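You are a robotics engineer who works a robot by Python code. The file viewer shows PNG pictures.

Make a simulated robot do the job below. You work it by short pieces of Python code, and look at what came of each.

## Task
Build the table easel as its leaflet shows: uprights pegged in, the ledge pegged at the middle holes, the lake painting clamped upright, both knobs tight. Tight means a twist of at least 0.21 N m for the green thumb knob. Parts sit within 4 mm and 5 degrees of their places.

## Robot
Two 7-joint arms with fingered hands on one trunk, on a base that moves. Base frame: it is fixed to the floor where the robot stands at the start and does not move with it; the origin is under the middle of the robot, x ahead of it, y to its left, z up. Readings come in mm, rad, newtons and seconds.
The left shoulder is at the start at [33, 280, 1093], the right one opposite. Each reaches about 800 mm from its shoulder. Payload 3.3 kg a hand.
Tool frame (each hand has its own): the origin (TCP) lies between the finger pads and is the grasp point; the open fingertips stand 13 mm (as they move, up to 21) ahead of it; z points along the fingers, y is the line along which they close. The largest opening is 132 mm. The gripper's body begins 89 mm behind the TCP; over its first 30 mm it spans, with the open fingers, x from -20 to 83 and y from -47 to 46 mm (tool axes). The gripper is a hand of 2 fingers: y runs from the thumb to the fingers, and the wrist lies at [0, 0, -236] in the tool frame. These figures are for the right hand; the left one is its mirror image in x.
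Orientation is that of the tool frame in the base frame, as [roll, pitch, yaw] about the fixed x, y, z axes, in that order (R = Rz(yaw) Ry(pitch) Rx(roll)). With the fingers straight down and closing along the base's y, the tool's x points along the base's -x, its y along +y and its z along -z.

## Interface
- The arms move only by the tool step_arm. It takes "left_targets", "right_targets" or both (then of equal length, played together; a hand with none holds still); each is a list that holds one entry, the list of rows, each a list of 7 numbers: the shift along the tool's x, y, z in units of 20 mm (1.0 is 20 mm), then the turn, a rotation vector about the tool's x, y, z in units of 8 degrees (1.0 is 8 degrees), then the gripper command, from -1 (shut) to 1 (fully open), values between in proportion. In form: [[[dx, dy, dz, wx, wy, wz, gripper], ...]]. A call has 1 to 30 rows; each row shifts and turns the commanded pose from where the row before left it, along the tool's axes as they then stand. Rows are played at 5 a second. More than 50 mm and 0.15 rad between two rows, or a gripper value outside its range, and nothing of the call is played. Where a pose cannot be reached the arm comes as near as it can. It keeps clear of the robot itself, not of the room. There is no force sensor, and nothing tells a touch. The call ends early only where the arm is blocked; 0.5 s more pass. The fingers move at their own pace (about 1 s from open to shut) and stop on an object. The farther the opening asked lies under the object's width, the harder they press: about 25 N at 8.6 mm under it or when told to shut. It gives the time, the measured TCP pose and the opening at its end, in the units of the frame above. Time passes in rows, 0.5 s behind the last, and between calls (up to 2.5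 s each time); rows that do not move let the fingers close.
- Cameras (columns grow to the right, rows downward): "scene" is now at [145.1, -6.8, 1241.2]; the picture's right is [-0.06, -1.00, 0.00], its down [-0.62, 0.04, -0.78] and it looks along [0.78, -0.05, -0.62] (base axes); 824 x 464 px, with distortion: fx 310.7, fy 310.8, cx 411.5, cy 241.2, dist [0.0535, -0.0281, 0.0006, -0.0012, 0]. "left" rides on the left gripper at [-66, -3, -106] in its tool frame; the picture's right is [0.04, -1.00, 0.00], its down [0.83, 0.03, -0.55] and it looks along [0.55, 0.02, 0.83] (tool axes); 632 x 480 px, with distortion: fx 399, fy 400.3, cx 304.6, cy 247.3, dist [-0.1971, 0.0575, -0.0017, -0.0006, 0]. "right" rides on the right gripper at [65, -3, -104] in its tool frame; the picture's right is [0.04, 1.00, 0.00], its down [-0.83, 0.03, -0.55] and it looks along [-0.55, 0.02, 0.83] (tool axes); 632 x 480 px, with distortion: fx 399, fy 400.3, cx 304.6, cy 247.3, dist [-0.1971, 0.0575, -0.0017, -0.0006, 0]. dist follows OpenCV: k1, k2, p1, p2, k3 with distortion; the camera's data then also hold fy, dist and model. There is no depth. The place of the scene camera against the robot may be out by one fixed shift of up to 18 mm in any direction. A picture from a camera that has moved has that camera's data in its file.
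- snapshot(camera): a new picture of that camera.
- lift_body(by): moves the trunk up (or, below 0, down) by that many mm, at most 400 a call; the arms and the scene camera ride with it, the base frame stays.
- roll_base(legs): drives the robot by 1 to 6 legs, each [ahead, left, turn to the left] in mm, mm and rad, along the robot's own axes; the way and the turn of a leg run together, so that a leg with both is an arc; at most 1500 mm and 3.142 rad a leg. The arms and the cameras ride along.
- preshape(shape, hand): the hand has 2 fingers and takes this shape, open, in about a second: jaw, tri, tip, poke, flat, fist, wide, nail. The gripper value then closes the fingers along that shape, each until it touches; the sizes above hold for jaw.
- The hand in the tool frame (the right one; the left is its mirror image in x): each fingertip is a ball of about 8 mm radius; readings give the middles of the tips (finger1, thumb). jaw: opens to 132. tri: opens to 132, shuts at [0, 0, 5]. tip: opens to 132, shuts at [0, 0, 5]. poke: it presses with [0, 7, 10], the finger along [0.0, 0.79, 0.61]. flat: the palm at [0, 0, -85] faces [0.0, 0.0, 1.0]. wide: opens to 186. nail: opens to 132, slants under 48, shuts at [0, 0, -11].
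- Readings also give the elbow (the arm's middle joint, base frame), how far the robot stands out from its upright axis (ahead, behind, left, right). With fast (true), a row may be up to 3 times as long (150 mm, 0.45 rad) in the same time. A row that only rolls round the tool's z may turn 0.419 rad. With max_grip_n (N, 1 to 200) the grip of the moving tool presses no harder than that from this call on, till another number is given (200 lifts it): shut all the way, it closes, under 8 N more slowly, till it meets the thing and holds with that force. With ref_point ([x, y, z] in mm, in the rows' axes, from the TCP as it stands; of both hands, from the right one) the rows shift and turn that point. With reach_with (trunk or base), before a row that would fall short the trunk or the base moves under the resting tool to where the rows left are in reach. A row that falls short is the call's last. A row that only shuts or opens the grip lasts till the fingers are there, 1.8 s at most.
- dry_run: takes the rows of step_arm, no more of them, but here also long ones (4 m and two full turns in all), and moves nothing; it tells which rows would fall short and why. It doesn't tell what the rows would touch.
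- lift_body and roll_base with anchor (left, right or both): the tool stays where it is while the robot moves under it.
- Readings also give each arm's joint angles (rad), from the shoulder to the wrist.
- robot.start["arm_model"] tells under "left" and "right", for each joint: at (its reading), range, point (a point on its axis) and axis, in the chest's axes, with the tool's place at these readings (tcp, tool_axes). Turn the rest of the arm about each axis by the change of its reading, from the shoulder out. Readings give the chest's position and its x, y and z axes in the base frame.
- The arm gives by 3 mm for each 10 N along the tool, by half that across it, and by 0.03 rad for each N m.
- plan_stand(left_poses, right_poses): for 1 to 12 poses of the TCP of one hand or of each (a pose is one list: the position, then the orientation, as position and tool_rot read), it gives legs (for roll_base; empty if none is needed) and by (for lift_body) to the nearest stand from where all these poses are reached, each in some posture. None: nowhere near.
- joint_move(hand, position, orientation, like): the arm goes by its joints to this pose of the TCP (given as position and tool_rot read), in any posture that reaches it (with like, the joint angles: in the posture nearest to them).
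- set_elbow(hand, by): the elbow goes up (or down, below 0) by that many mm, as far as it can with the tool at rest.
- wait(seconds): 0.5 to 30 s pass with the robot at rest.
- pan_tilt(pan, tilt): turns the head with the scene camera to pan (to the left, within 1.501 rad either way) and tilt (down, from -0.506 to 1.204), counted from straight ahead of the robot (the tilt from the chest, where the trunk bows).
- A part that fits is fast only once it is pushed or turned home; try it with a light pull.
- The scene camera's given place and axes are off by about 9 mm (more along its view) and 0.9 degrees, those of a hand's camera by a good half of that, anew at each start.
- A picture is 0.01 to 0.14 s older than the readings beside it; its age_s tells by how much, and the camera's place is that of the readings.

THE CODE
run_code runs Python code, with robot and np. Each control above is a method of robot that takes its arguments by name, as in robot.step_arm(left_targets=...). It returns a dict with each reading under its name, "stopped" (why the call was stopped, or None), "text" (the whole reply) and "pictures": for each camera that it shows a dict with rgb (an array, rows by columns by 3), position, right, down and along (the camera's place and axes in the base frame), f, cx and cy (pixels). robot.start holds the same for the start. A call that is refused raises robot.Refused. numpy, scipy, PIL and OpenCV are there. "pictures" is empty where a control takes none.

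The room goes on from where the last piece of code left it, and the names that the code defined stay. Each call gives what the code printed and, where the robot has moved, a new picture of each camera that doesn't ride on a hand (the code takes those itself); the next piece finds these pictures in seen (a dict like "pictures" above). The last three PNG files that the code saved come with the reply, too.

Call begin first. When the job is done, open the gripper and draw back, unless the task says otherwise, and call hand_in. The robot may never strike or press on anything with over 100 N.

Request:
begin()

```text
The code runs in /workdir/runs/start0.
time: 0.0
left_position: [384.7, 140.7, 1019.2]
left_tool_rot: [3.141, -0.002, -3.141]
left_finger_gap: 131.9
left_shape: jaw
left_fingertips: [[0.3, 73.2, 5.4], [0.3, -75.1, 4.8]]
left_joint angles: [2.457, 0.169, -1.901, 1.531, -1.461, 0.81, -1.874]
left_elbow: [236.7, 303.3, 1298.1]
right_position: [436.4, -179.3, 1008.3]
right_tool_rot: [3.141, 0.0, 3.14]
right_finger_gap: 131.8
right_shape: jaw
right_fingertips: [[-0.2, 73.9, 4.8], [-0.6, -73.9, 5.3]]
right_joint angles: [2.412, 0.138, -2.091, 1.295, -1.463, 0.834, 0.995]
right_elbow: [251.4, -297.4, 1287.1]
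trunk travel left (down, up): [-375.0, 386.0]
robot x, y, heading: [1.9, -0.5, 0.003]
stands out: [486.0, 280.0, 368.0, 369.0]
chest position: [18.1, -0.2, 1093.0]
chest axes: [[0.9977, 0.0, -0.0676], [0.0, 1.0, 0.0001], [0.0676, -0.0001, 0.9977]]
head pan, tilt: [-0.061, 0.67]
at 0 s; pictures: scene
```

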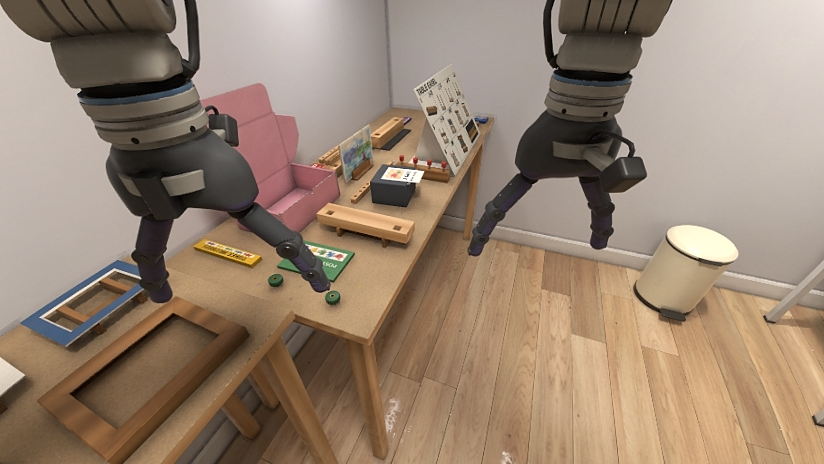

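```python
import numpy as np, cv2, json
from PIL import Image
print(robot.start.keys())
for k,v in robot.start.items():
    if k not in ('pictures','text'): print(k, v)
p=robot.start['pictures']['scene']
print({k:v for k,v in p.items() if k!='rgb'})
def save(p,name,scale=1,crop=None):
    im=p['rgb'] if isinstance(p,dict) else p
    if crop is not None:
        x0,y0,x1,y1=crop; im=im[y0:y1,x0:x1]
    if scale!=1: im=cv2.resize(im,None,fx=scale,fy=scale,interpolation=cv2.INTER_CUBIC)
    Image.fromarray(im).save(name)
save(p,'s0.png',3,(180,40,520,340))
r=robot.snapshot(camera='left'); save(r['pictures']['left'],'l.png')
print({k:v for k,v in r['pictures']['left'].items() if k!='rgb'})
r=robot.snapshot(camera='right'); save(r['pictures']['right'],'r.png')
print(r['text'])
```

```text
dict_keys(['stopped', 'text', 'time', 'left_position', 'left_tool_rot', 'left_finger_gap', 'left_shape', 'left_fingertips', 'left_joint angles', 'left_elbow', 'right_position', 'right_tool_rot', 'right_finger_gap', 'right_shape', 'right_fingertips', 'right_joint angles', 'right_elbow', 'trunk travel left (down, up)', 'robot x, y, heading', 'stands out', 'chest position', 'chest axes', 'head pan, tilt', 'pictures', 'arm_model'])
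stopped None
time 0.0
left_position [384.7, 140.7, 1019.2]
left_tool_rot [3.141, -0.002, -3.141]
left_finger_gap 131.9
left_shape jaw
left_fingertips [[0.3, 73.2, 5.4], [0.3, -75.1, 4.8]]
left_joint angles [2.457, 0.169, -1.901, 1.531, -1.461, 0.81, -1.874]
left_elbow [236.7, 303.3, 1298.1]
right_position [436.4, -179.3, 1008.3]
right_tool_rot [3.141, 0.0, 3.14]
right_finger_gap 131.8
right_shape jaw
right_fingertips [[-0.2, 73.9, 4.8], [-0.6, -73.9, 5.3]]
right_joint angles [2.412, 0.138, -2.091, 1.295, -1.463, 0.834, 0.995]
right_elbow [251.4, -297.4, 1287.1]
trunk travel left (down, up) [-375.0, 386.0]
robot x, y, heading [1.9, -0.5, 0.003]
stands out [486.0, 280.0, 368.0, 369.0]
chest position [18.1, -0.2, 1093.0]
chest axes [[0.9977, 0.0, -0.0676], [0.0, 1.0, 0.0001], [0.0676, -0.0001, 0.9977]]
head pan, tilt [-0.061, 0.67]
arm_model {'left': {'at': [2.4576, 0.16912, -1.90084, 1.53065, -1.46136, 0.81018, -1.87413], 'range': [[-1.15192, 2.96706], [-0.40143, 2.56563], [-2.56563, 2.56563], [0.03491, 2.51327], [-1.46608, 1.46608], [-2.00713, 2.00713], [-3.00197, 3.00197]], 'point': [[15.5, 214.2, 0.7], [15.5, 280.3, 0.7], [69.6, 295.0, 67.7], [205.9, 303.0, 221.7], [297.6, 125.6, 233.7], [349.9, 140.9, 188.5], [353.8, 141.0, 133.7]], 'axis': [[0.0, -1.0, 0.0001], [-0.7776, 0.0001, 0.6287], [-0.6197, -0.1685, -0.7665], [0.7013, 0.3195, -0.6372], [-0.6051, -0.2058, -0.7691], [-0.298, 0.9543, -0.0209], [-0.0707, -0.0002, 0.9975]], 'slides': [False, False, False, False, False, False, False], 'tcp': [366.6, 141.0, -47.2], 'tool_axes': [[-0.9975, -0.0001, -0.0707], [-0.0001, 1.0, 0.0002], [0.0707, 0.0002, -0.9975]]}, 'right': {'at': [2.41187, 0.13823, -2.09108, 1.29556, -1.46206, 0.83357, 0.99484], 'range': [[-1.15192, 2.96706], [-0.40143, 2.56563], [-2.56563, 2.56563], [0.03491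, 2.51327], [-1.46608, 1.46608], [-2.00713, 2.00713], [-3.00197, 3.00197]], 'point': [[15.5, -214.1, 0.8], [15.5, -280.1, 0.8], [72.9, -292.2, 65.5], [219.6, -295.9, 209.7], [355.4, -149.9, 225.8], [402.6, -178.5, 181.5], [406.5, -178.5, 126.6]], 'axis': [[0.0, -1.0, 0.0001], [0.7481, -0.0001, -0.6636], [0.6573, -0.1377, 0.741], [-0.6037, 0.4924, 0.627], [0.5099, -0.3661, 0.7784], [0.5437, 0.8384, 0.0381], [0.0706, -0.0005, -0.9975]], 'slides': [False, False, False, False, False, False, False], 'tcp': [419.3, -178.6, -54.3], 'tool_axes': [[-0.9975, 0.0005, -0.0706], [0.0006, 1.0, -0.0004], [0.0706, -0.0005, -0.9975]]}}
{'position': array([ 145.1,   -6.8, 1241.2]), 'right': array([-6.030e-02, -9.982e-01,  2.000e-04]), 'down': array([-0.6237,  0.0376, -0.7808]), 'along': array([ 0.7794, -0.0472, -0.6248]), 'f': 310.7, 'cx': 411.5, 'cy': 241.2, 'fy': 310.8, 'dist': array([ 0.0535, -0.0281,  0.0006, -0.0012,  0.    ]), 'model': 'radial', 'age_s': 0.037}
{'position': array([ 451.3,  137.3, 1123. ]), 'right': array([-4.060e-02, -9.992e-01, -3.000e-04]), 'down': array([-0.8313,  0.0336,  0.5547]), 'along': array([-0.5542,  0.0228, -0.832 ]), 'f': 399.0, 'cx': 304.6, 'cy': 247.3, 'fy': 400.3, 'dist': array([-0.1971,  0.0575, -0.0017, -0.0006,  0.    ]), 'model': 'radial', 'age_s': 0.028}
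taken
at 0 s; pictures: s0.png, l.png, r.png
```

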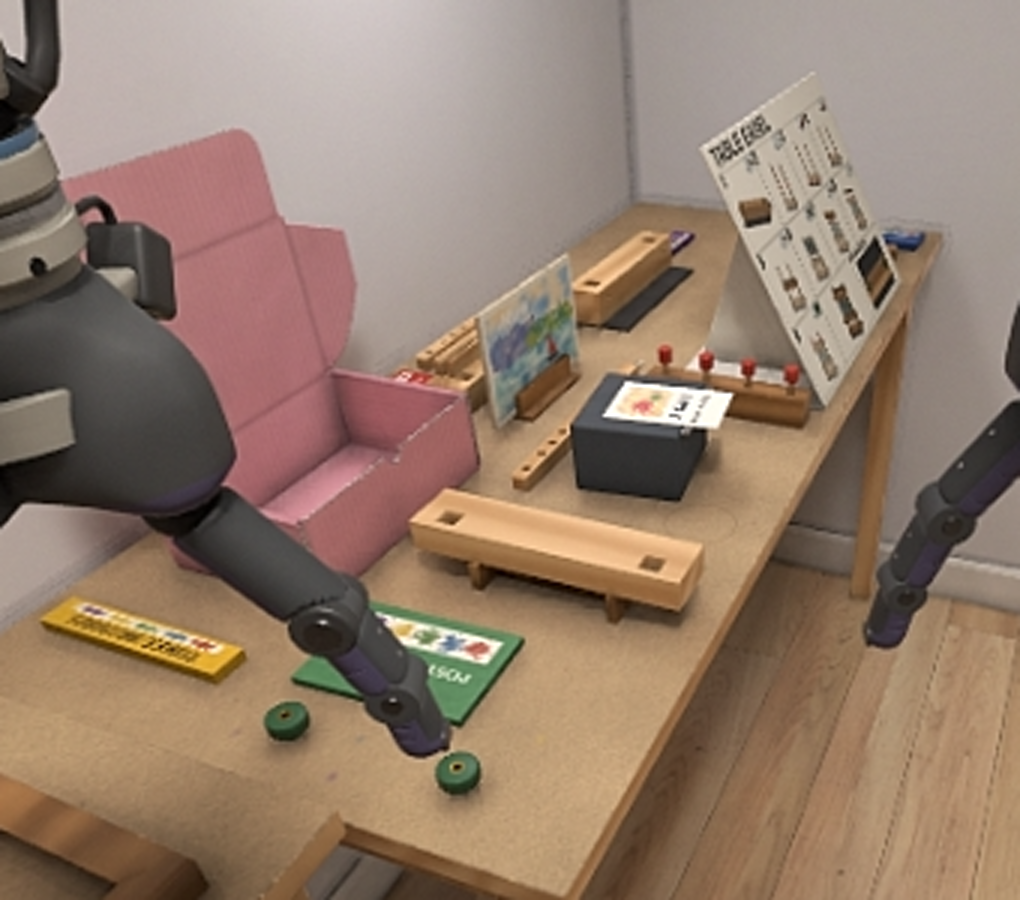

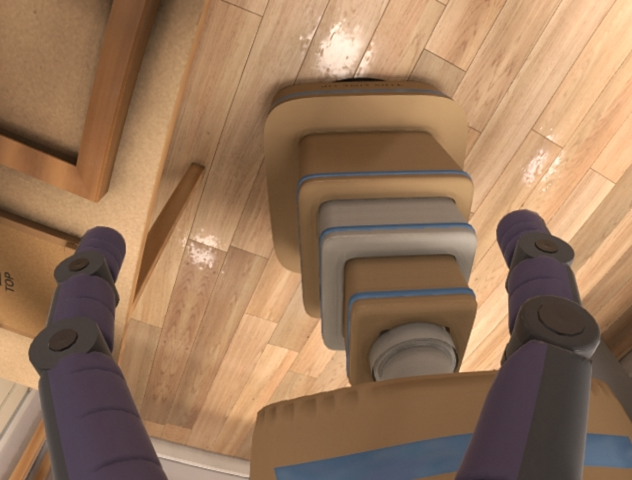

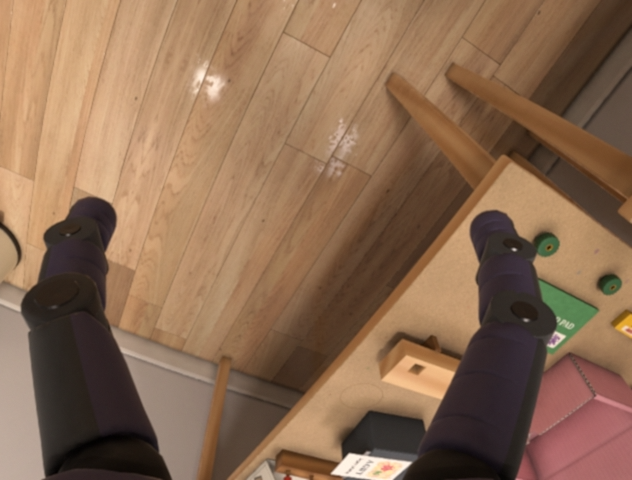

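```python
from scipy.spatial.transform import Rotation as Rot
np.set_printoptions(precision=3,suppress=True,linewidth=160)
def K_of(p): return np.array([[p['f'],0,p['cx']],[0,p.get('fy',p['f']),p['cy']],[0,0,1.]])
def Rc(p): return np.array([p['right'],p['down'],p['along']]).T
def ray(p,u,v):
    x=cv2.undistortPointsIter(np.array([[[u,v]]],float),K_of(p),np.array(p['dist'],float),None,None,(3,50,1e-9))[0,0]
    d=Rc(p)@np.array([x[0],x[1],1.]); return np.array(p['position'],float),d/np.linalg.norm(d)
def onz(p,u,v,z):
    o,d=ray(p,u,v); return o+d*(z-o[2])/d[2]
def proj(p,X):
    X=np.atleast_2d(np.array(X,float)); Xc=(X-p['position'])@Rc(p)
    uv,_=cv2.projectPoints(Xc,np.zeros(3),np.zeros(3),K_of(p),np.array(p['dist'],float))
    return uv[:,0]
def tri(obs):
    A=np.zeros((3,3));b=np.zeros(3);rs=[]
    for p,u,v in obs:
        o,d=ray(p,u,v);M=np.eye(3)-np.outer(d,d);A+=M;b+=M@o;rs.append((o,M))
    X=np.linalg.solve(A,b)
    return X,[round(float(np.linalg.norm(M@(X-o))),1) for o,M in rs]
p0=robot.start['pictures']['scene']
print(onz(p0,381,456,0), onz(p0,467,239,0))
for z in (700,720,750,780):
    print(z,onz(p0,370,340,z),onz(p0,494,118,z),onz(p0,392,108,z),onz(p0,292,312,z))
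pics={}
for i,(pan,tilt) in enumerate([(0.9,0.6),(-1.1,0.5)]):
    r=robot.pan_tilt(pan=pan,tilt=tilt)
    r=robot.snapshot(camera='scene'); pics[f'pan{i}']=r['pictures']['scene']; save(r['pictures']['scene'],f'pan{i}.png')
r=robot.pan_tilt(pan=0.3,tilt=0.6)
```

```text
[535.325  72.59    0.   ] [1694.644 -458.981    0.   ]
700 [511.839  53.44  700.   ] [1861.293 -559.516  700.   ] [2081.727   -9.172  700.   ] [592.376 223.624 700.   ]
720 [498.286  51.214 720.   ] [1797.872 -539.091  720.   ] [2010.159   -9.084  720.   ] [575.847 215.109 720.   ]
750 [477.957  47.875 750.   ] [1702.739 -508.452  750.   ] [1902.807   -8.952  750.   ] [551.053 202.336 750.   ]
780 [457.628  44.535 780.   ] [1607.606 -477.814  780.   ] [1795.455   -8.821  780.   ] [526.259 189.563 780.   ]
at 6 s; pictures: scene, pan0.png, pan1.png
```

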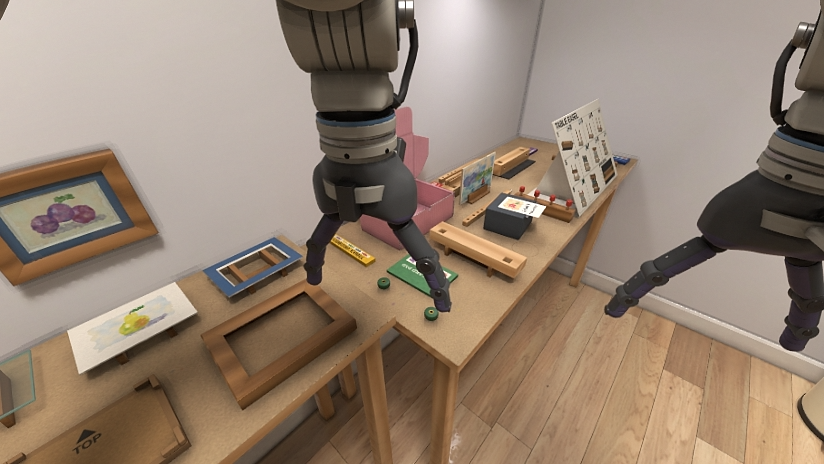

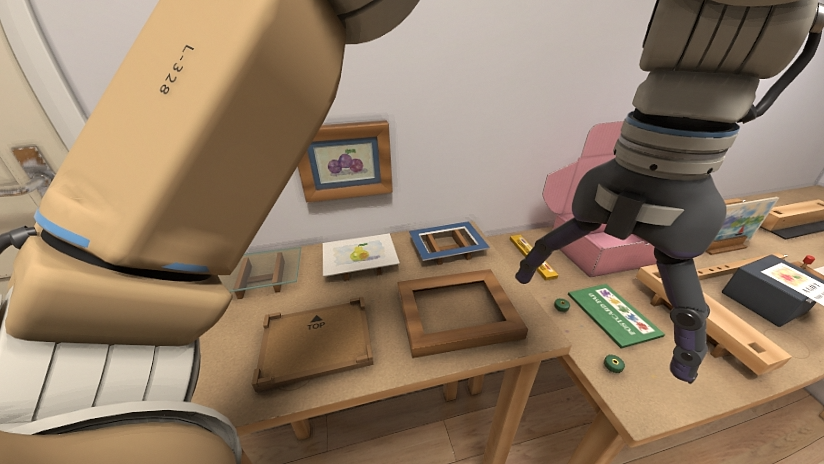

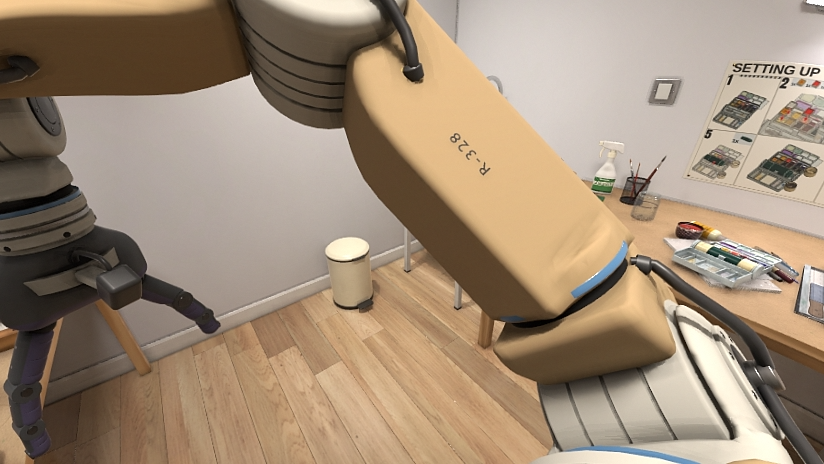

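```python
p1=pics['pan0']; p2=seen['scene']
print(tri([(p0,333,297),(p1,614,362),(p2,431,313)]))
T0=np.array([498,51.]);a=np.radians(-24.4);ex=np.array([np.cos(a),np.sin(a)]);ey=np.array([-np.sin(a),np.cos(a)])
def tf(X): return np.array([(X[:2]-T0)@ex,(X[:2]-T0)@ey,X[2]])
for n,(u,v,z) in dict(bin=(672,318,0),binL=(635,290,0),lad=(770,320,0),lad2=(815,424,0),wall1=(500,238,0),wall2=(740,290,0),knob=(333,297,730),knob2=(276,280,730),b1=(318,213,760),b2=(410,240,750),leaf1=(454,176,720),leaf2=(482,134,720),box=(400,206,720),paint=(346,183,720),paint2=(375,165,720),base2=(376,148,720),base3=(405,128,720)).items():
    X=onz(p0,u,v,z); print(n,X,tf(X))
p3=pics['pan1']
for n,(u,v,z) in dict(leg=(486,346,0),lad=(458,308,0),lad2=(407,270,0),edge=(824,365,720),edge2=(690,305,720)).items():
    X=onz(p3,u,v,z); print(n,X,tf(X))
print(tf(np.array([0,0,0.])))
```

```text
(array([584.788, 128.899, 757.437]), [5.6, 6.7, 1.4])
bin [ 1029.701 -1316.002     0.   ] [ 1048.926 -1025.258     0.   ]
binL [ 1213.141 -1251.477     0.   ] [1189.327 -890.717    0.   ]
lad [  988.832 -1781.717     0.   ] [ 1204.096 -1466.261     0.   ]
lad2 [  519.726 -1535.79      0.   ] [  675.295 -1436.089     0.   ]
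wall1 [1692.252 -673.067    0.   ] [1386.7   -166.045    0.   ]
wall2 [ 1182.148 -1799.928     0.   ] [ 1387.669 -1402.985     0.   ]
knob [602.135 133.799 730.   ] [ 60.629 118.422 730.   ]
knob2 [661.419 268.122 730.   ] [ 59.129 265.239 730.   ]
b1 [886.179 208.486 760.   ] [288.45  303.778 760.   ]
b2 [762.944 -40.395 750.   ] [279.036  26.218 750.   ]
leaf1 [1163.696 -222.93   720.   ] [719.4    25.539 720.   ]
leaf2 [1573.812 -422.745  720.   ] [1175.431   12.991  720.   ]
box [973.123 -20.939 720.   ] [462.405 130.762 720.   ]
paint [1133.04  162.02  720.  ] [532.458 363.442 720.   ]
paint2 [1272.357   65.666  720.   ] [699.135 333.247 720.   ]
base2 [1438.556   66.274  720.   ] [850.239 402.458 720.   ]
base3 [1678.476  -68.069  720.   ] [1124.228  379.226  720.   ]
leg [  269.798 -1322.568     0.   ] [  359.607 -1345.157     0.   ]
lad [  497.762 -1534.593     0.   ] [  654.799 -1444.071     0.   ]
lad2 [  961.992 -1753.309     0.   ] [ 1167.918 -1451.477     0.   ]
edge [-488.373 -903.07   720.   ] [ -504.143 -1276.331   720.   ]
edge2 [ -265.694 -1011.298   720.   ] [ -256.644 -1282.903   720.   ]
[-432.452 -252.171    0.   ]
at 6 s; pictures: none, as the robot has not moved
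```

```python
r=robot.lift_body(by=130); print(r['stopped'])
r=robot.roll_base(legs=[[-145,-319,0],[865,-392,0],[0,0,1.145]]); print(r['text'])
r=robot.pan_tilt(pan=0,tilt=0.65)
```

```text
None
time: 19.7
left_position: [744.8, -296.4, 1149.6]
left_tool_rot: [-3.14, -0.002, -1.981]
left_finger_gap: 131.9
left_shape: jaw
left_fingertips: [[0.3, 73.2, 5.4], [0.3, -75.1, 4.8]]
left_joint angles: [2.41, 0.145, -1.937, 1.477, -1.457, 0.824, -1.918]
left_elbow: [540.6, -376.5, 1429.7]
right_position: [1058.7, -374.1, 1139.2]
right_tool_rot: [-3.14, 0.0, -1.978]
right_finger_gap: 131.8
right_shape: jaw
right_fingertips: [[-0.2, 73.9, 4.8], [-0.6, -73.9, 5.3]]
right_joint angles: [2.356, 0.099, -2.133, 1.22, -1.466, 0.862, 0.939]
right_elbow: [1079.9, -590.9, 1416.3]
trunk travel left (down, up): [-504.0, 257.0]
robot x, y, heading: [721.2, -702.9, 1.165]
stands out: [486.0, 288.0, 363.0, 359.0]
chest position: [724.0, -697.3, 1222.7]
chest axes: [[0.3962, 0.9179, -0.0227], [-0.9181, 0.3963, -0.0004], [0.0086, 0.021, 0.9997]]
head pan, tilt: [0.3, 0.602]
at 21 s; pictures: scene
```

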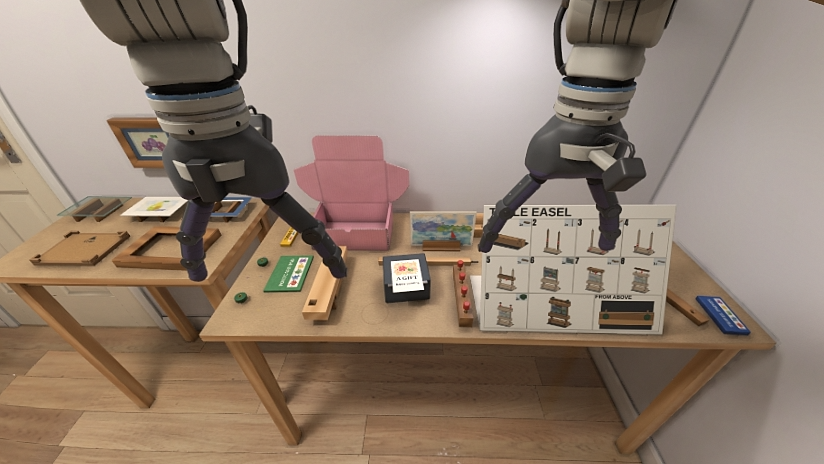

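```python
p4=seen['scene']; pics['front']=p4
print(tri([(p0,370,340),(p4,201,335),(p2,459,365)]))
print(tri([(p0,494,118),(p4,775,343),(p2,637,159)]))
print(tri([(p0,333,295),(p4,240,296),(p2,431,311)]))
print(tri([(p0,451,64),(p4,675,205),(p2,598,99)]))
print(tri([(p0,413,89),(p4,484,205),(p2,551,114)]))
print(tri([(p0,454,176),(p4,480,331),(p2,580,216)]))
save(p4,'a.png',4,(470,195,690,345))
save(p4,'b.png',4,(225,190,500,340))
```

```text
(array([495.993,  51.05 , 729.983]), [3.8, 0.9, 4.5])
(array([1716.364, -513.187,  749.66 ]), [3.8, 3.3, 6.5])
(array([587.637, 127.575, 753.65 ]), [1.1, 3.5, 4.0])
(array([1558.414, -253.076, 1009.684]), [2.9, 2.4, 4.2])
(array([1175.825,  -74.134, 1014.572]), [7.9, 11.7, 19.0])
(array([1112.837, -216.557,  748.275]), [5.0, 5.1, 5.9])
at 21 s; pictures: a.png, b.png
```

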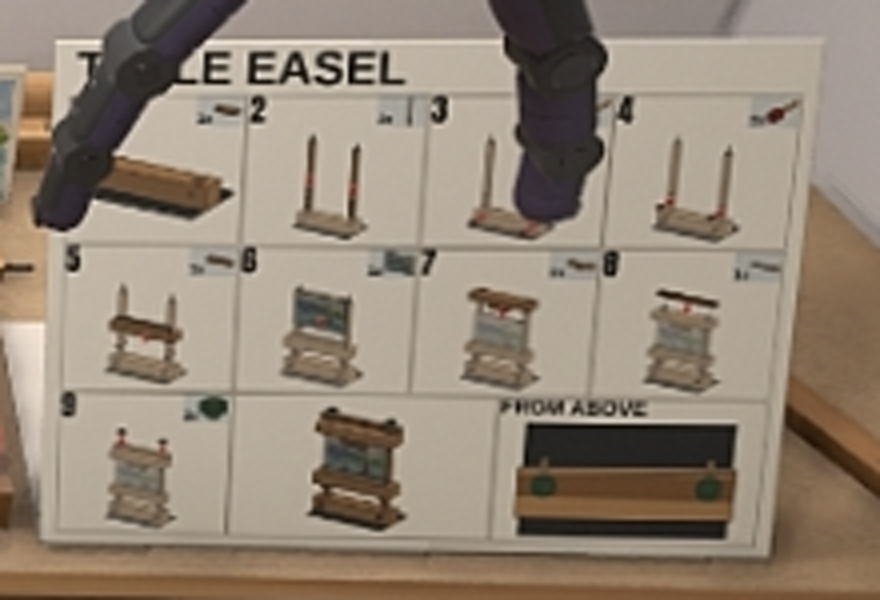

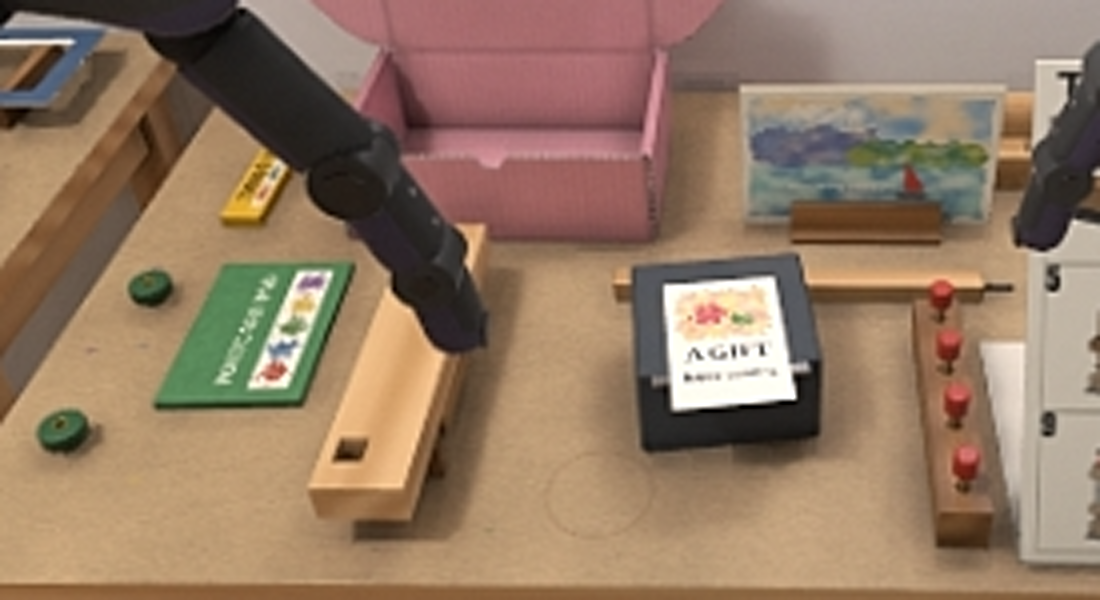

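```python
TA=np.radians(-24.8); TO=np.array([490.,50.,0.])
RT=Rot.from_euler('z',TA).as_matrix()   # table->base
def t2b(X): return RT@np.array(X,float)+TO
def b2t(X): return RT.T@(np.array(X,float)-TO)
def cam_t(p):
    q=dict(p); q['position']=b2t(p['position'])
    for k in ('right','down','along'): q[k]=RT.T@np.array(p[k])
    return q
S={'r':None}; G={'left':1.0,'right':1.0}
def upd(r):
    if 'left_position' in r: S['r']=r
    if r.get('stopped'): print('STOPPED:',r['stopped'])
    return r
def pose(h,r=None):
    r=r or S['r']
    return b2t(r[h+'_position']), RT.T@Rot.from_euler('xyz',r[h+'_tool_rot']).as_matrix()
def basepose():
    x,y,hd=S['r']['robot x, y, heading']; return b2t([x,y,0])[:2], np.degrees(hd-TA)
def Rzy(z,y):
    z=np.array(z,float);z/=np.linalg.norm(z);y=np.array(y,float);y-=z*(y@z);y/=np.linalg.norm(y)
    return np.array([np.cross(y,z),y,z]).T
def rot(ax,deg):
    ax={'x':[1,0,0],'y':[0,1,0],'z':[0,0,1]}.get(ax,ax) if isinstance(ax,str) else ax
    ax=np.array(ax,float); return Rot.from_rotvec(ax/np.linalg.norm(ax)*np.radians(deg)).as_matrix()
def mkrows(P0,R0,way,g,step=30,astep=7.5):
    rows=[];P,R=P0.copy(),R0.copy()
    for P1,R1 in way:
        P1=np.array(P1,float); R1=R if R1 is None else R1
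        rv=Rot.from_matrix(R.T@R1).as_rotvec()
        n=max(1,int(np.ceil(max(np.linalg.norm(P1-P)/step,np.degrees(np.linalg.norm(rv))/astep))))
        d=(P1-P)/n; dR=Rot.from_rotvec(rv/n).as_matrix()
        for i in range(n):
            rows.append([*(R.T@d/20).tolist(),*(np.degrees(rv/n)/8).tolist(),float(g)]); R=R@dR
        P=P1
    return rows
def play(h,rows,**kw):
    for i in range(0,len(rows),30):
        r=upd(robot.step_arm(**{h+'_targets':[rows[i:i+30]]},**kw))
        if r['stopped']: break
    return r
def status(h):
    P,R=pose(h); r=S['r']
    print(h,'P',P.round(1),'z',R[:,2],'y',R[:,1],'gap',r[h+'_finger_gap'],'q',r[h+'_joint angles'],'elb',b2t(r[h+'_elbow']).round(0))
def go(h,P,R=None,g=None,step=30,astep=7.5,via=(),v=True,**kw):
    if g is not None: G[h]=g
    P0,R0=pose(h)
    r=play(h,mkrows(P0,R0,list(via)+[(P,R)],G[h],step,astep),**kw)
    if v: status(h)
    return r
def dry(h,P,R=None,via=()):
    P0,R0=pose(h)
    rows=mkrows(P0,R0,list(via)+[(P,R)],G[h],step=80,astep=20)
    r=robot.dry_run(**{h+'_targets':[rows]}); print(r['text']); return r
def snap(c,name=None,scale=1,crop=None):
    p=cam_t(robot.snapshot(camera=c)['pictures'][c])
    if name: pics[name]=p; save(p,name+'.png',scale,crop)
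    return p
CAMP={'right':np.array([65,-3,-104.]),'left':np.array([-66,-3,-106.])}
upd(robot.wait(seconds=0.5)); status('left'); status('right'); print(basepose())
Rl=rot('x',26)@Rzy([0,0,-1],[-1,0,0]); print(Rl)
C=np.array([886,97,880.])+280*np.array([0,-.866,.5]); P=C-Rl@CAMP['right']; print(P)
dry('right',P,Rl)
```

```text
left P [ 376.5 -206.3 1149.3] z [ 0.002 -0.002 -1.   ] y [-1.    -0.023 -0.002] gap 131.9 q [2.41, 0.145, -1.937, 1.475, -1.457, 0.824, -1.92] elb [ 225. -366. 1430.]
right P [ 694.8 -147.  1137.3] z [ 0.001  0.    -1.   ] y [-1.    -0.026 -0.001] gap 131.8 q [2.356, 0.101, -2.133, 1.22, -1.466, 0.86, 0.941] elb [ 804. -334. 1416.]
(array([ 525.684, -586.488]), np.float64(91.49228735322782))
[[ 0.    -1.     0.   ]
 [-0.899  0.     0.438]
 [-0.438  0.    -0.899]]
[883.    -41.468 955.02 ]
every row is in reach
right fingertips at the last pose, as now bent (base frame): [[1207.0, -327.0, 952.0], [1341.0, -389.0, 952.0]]
at 21 s; pictures: scene
```

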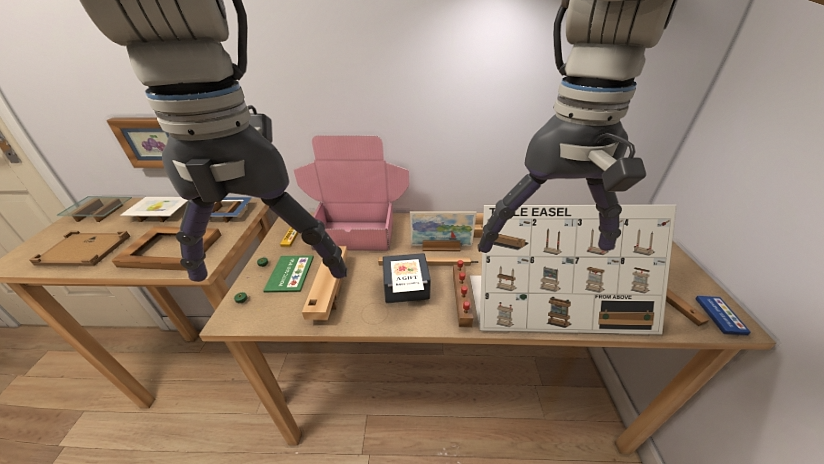

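```python
go('right',P,Rl)
p=snap('right'); pics['leaf0']=p; save(p['rgb'][::-1,::-1].copy(),'a.png',2)
```

```text
right P [882.9 -43.7 955.9] z [-0.003  0.435 -0.9  ] y [-1.     0.001  0.003] gap 131.8 q [1.993, 0.775, -2.197, 1.599, -0.918, -0.059, 0.843] elb [ 991. -341. 1294.]
at 25 s; pictures: scene, a.png
```

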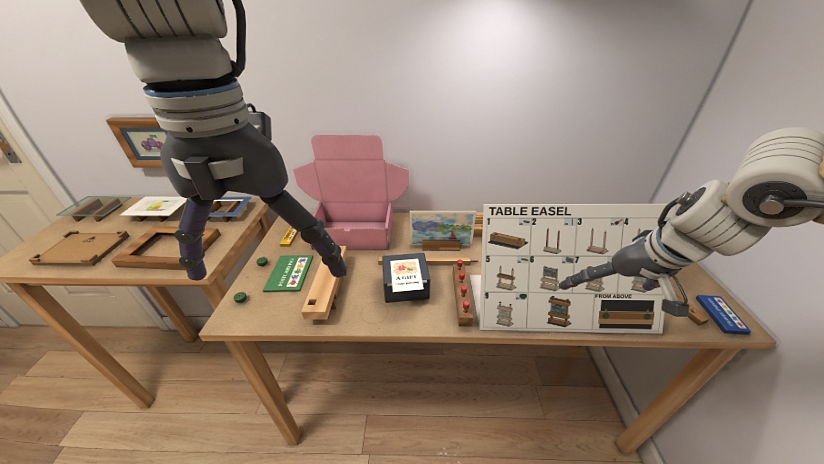

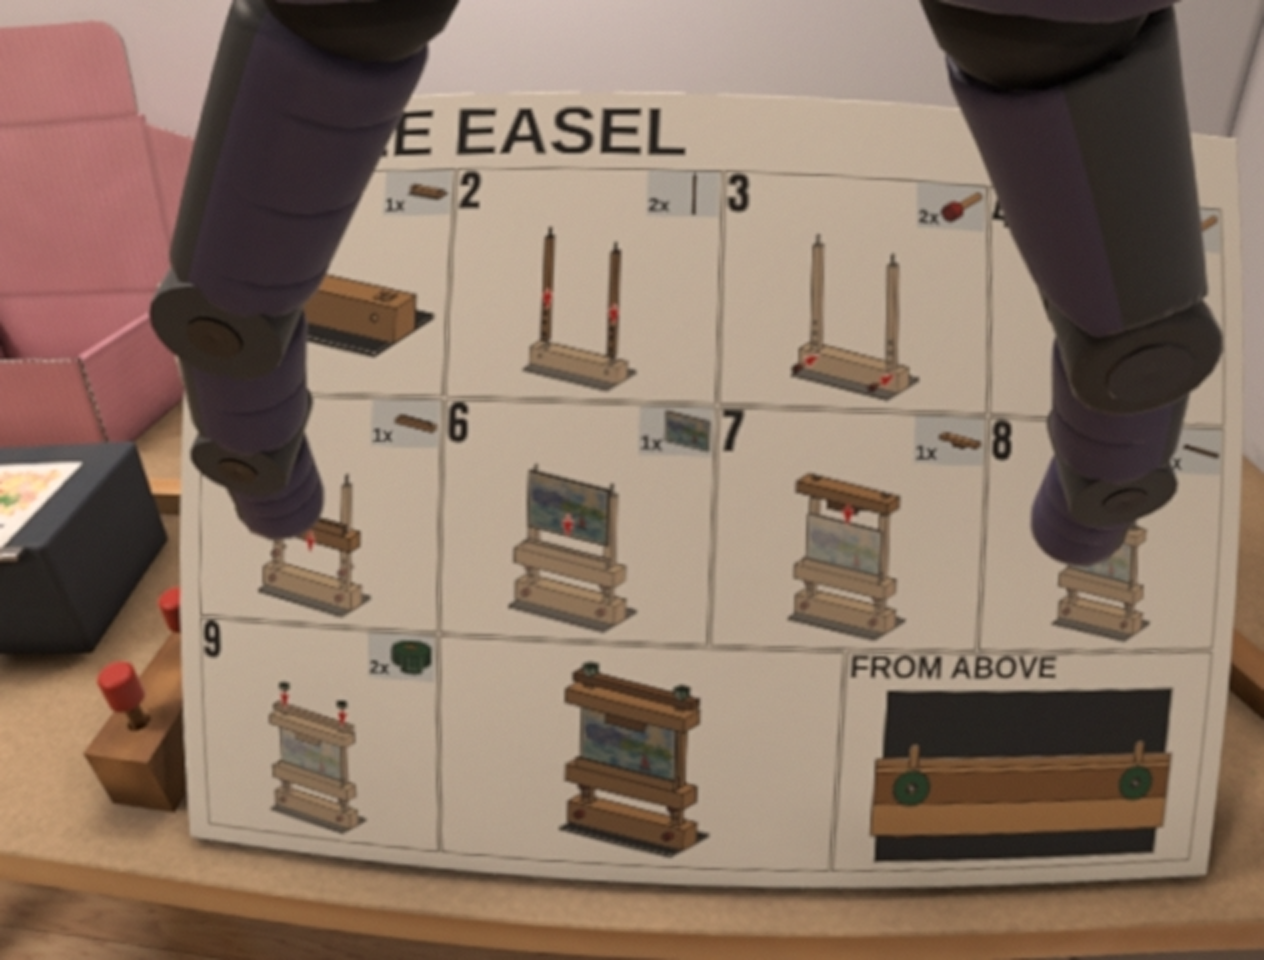

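```python
nL=np.array([0,-.866,.5]); uL=np.array([0,.5,.866]); CL=np.array([886,97,880.])
L=[]
for i,(dx,du) in enumerate([(-115,55),(0,55),(110,55),(110,-45),(0,-55),(-115,-45)]):
    C=CL+np.array([dx,0,0])+du*uL+190*nL
    go('right',C-Rl@CAMP['right'],Rl,v=False)
    p=snap('right'); pics[f'leaf{i+1}']=p; L.append(p['rgb'][::-1,::-1].copy())
status('right')
for i in range(3): save(L[i],f'{"abc"[i]}.png',2)
```

```text
right P [766.7  14.2 871.9] z [-0.006  0.439 -0.898] y [-1.    -0.008  0.002] gap 131.8 q [1.555, 0.401, -1.838, 1.126, -0.967, -0.223, 0.737] elb [ 886. -275. 1204.]
at 36 s; pictures: scene, a.png, b.png, c.png
```

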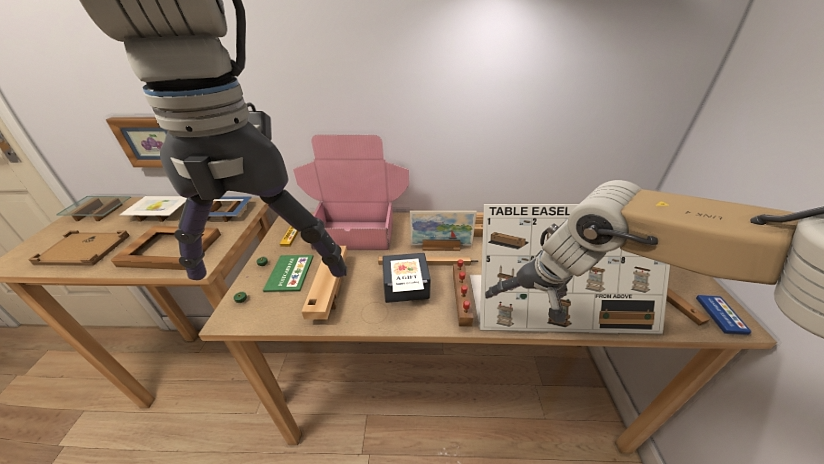

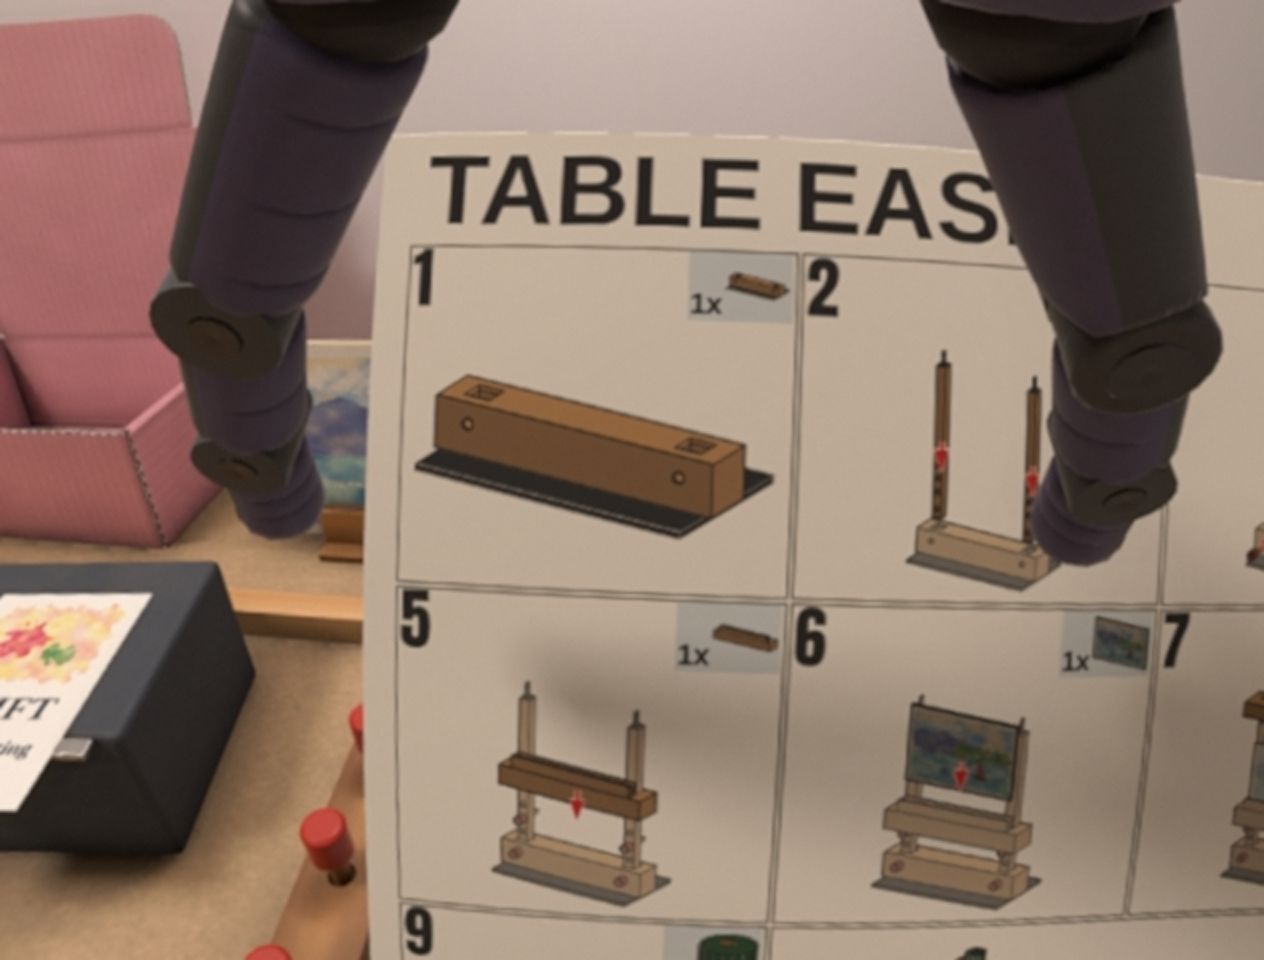

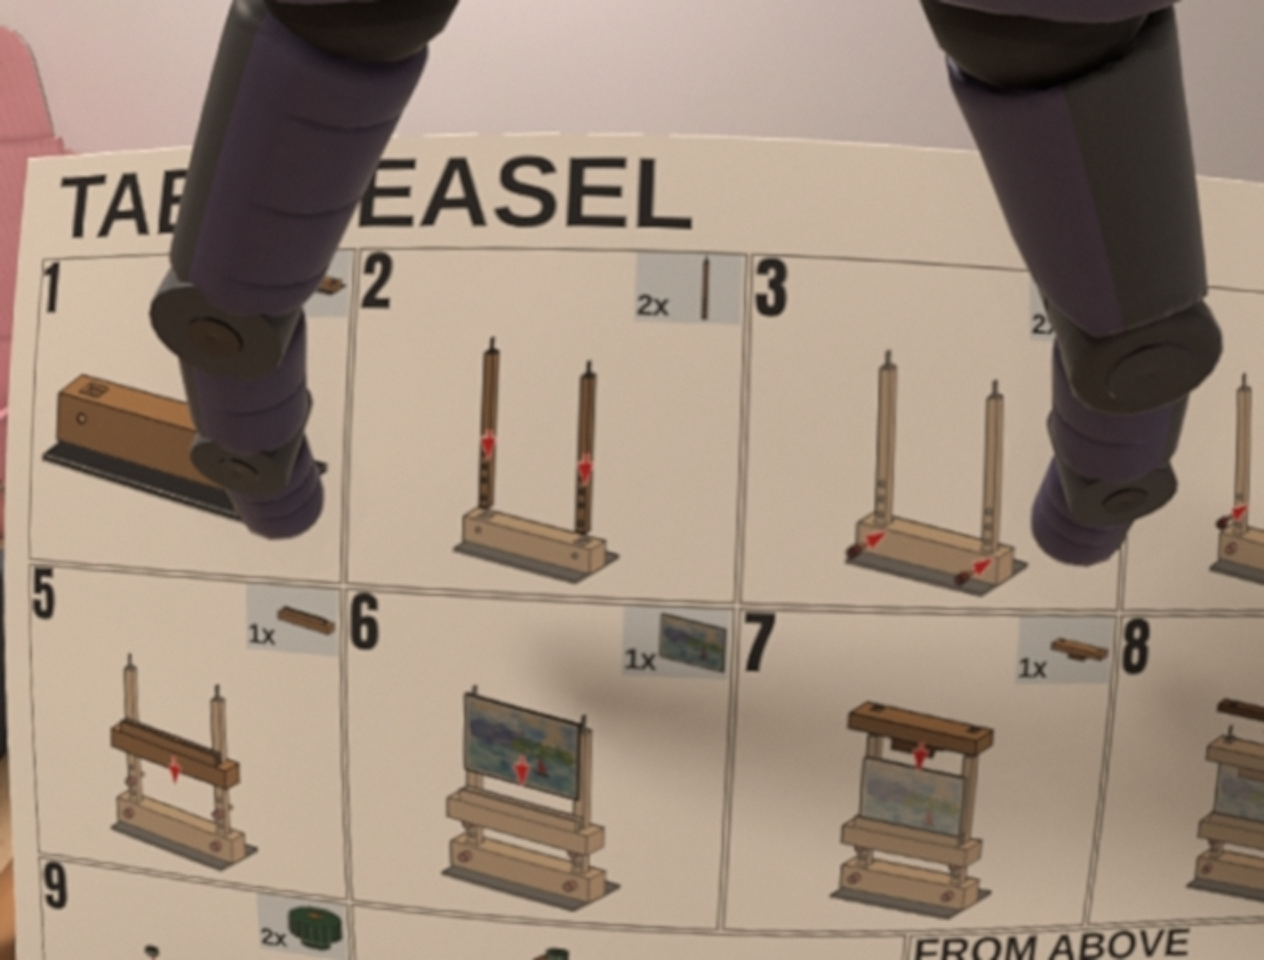

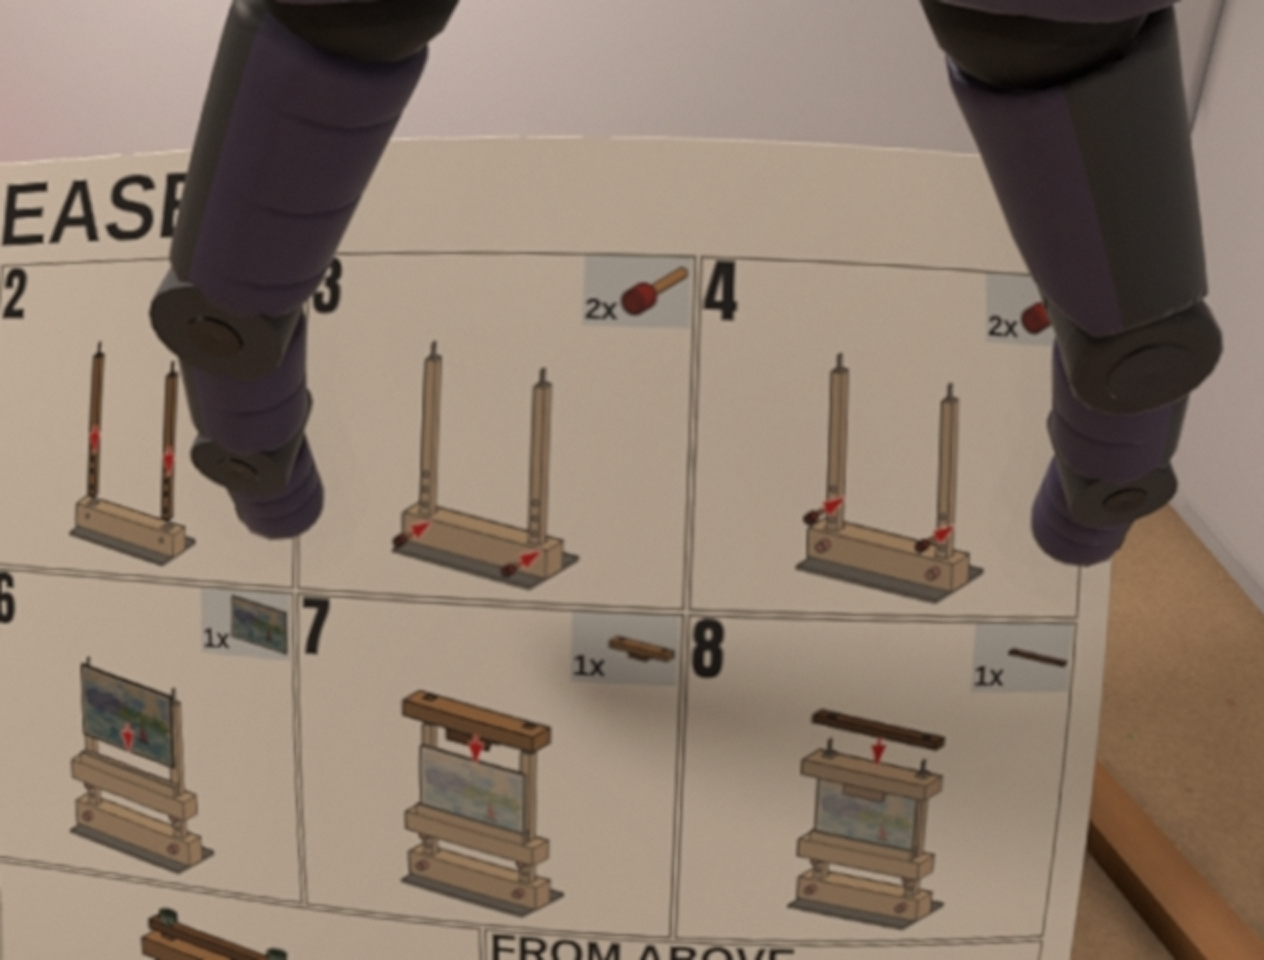

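```python
for i in range(3): save(L[3+i],f'{"abc"[i]}.png',2)
```

```text
at 36 s; pictures: a.png, b.png, c.png
```

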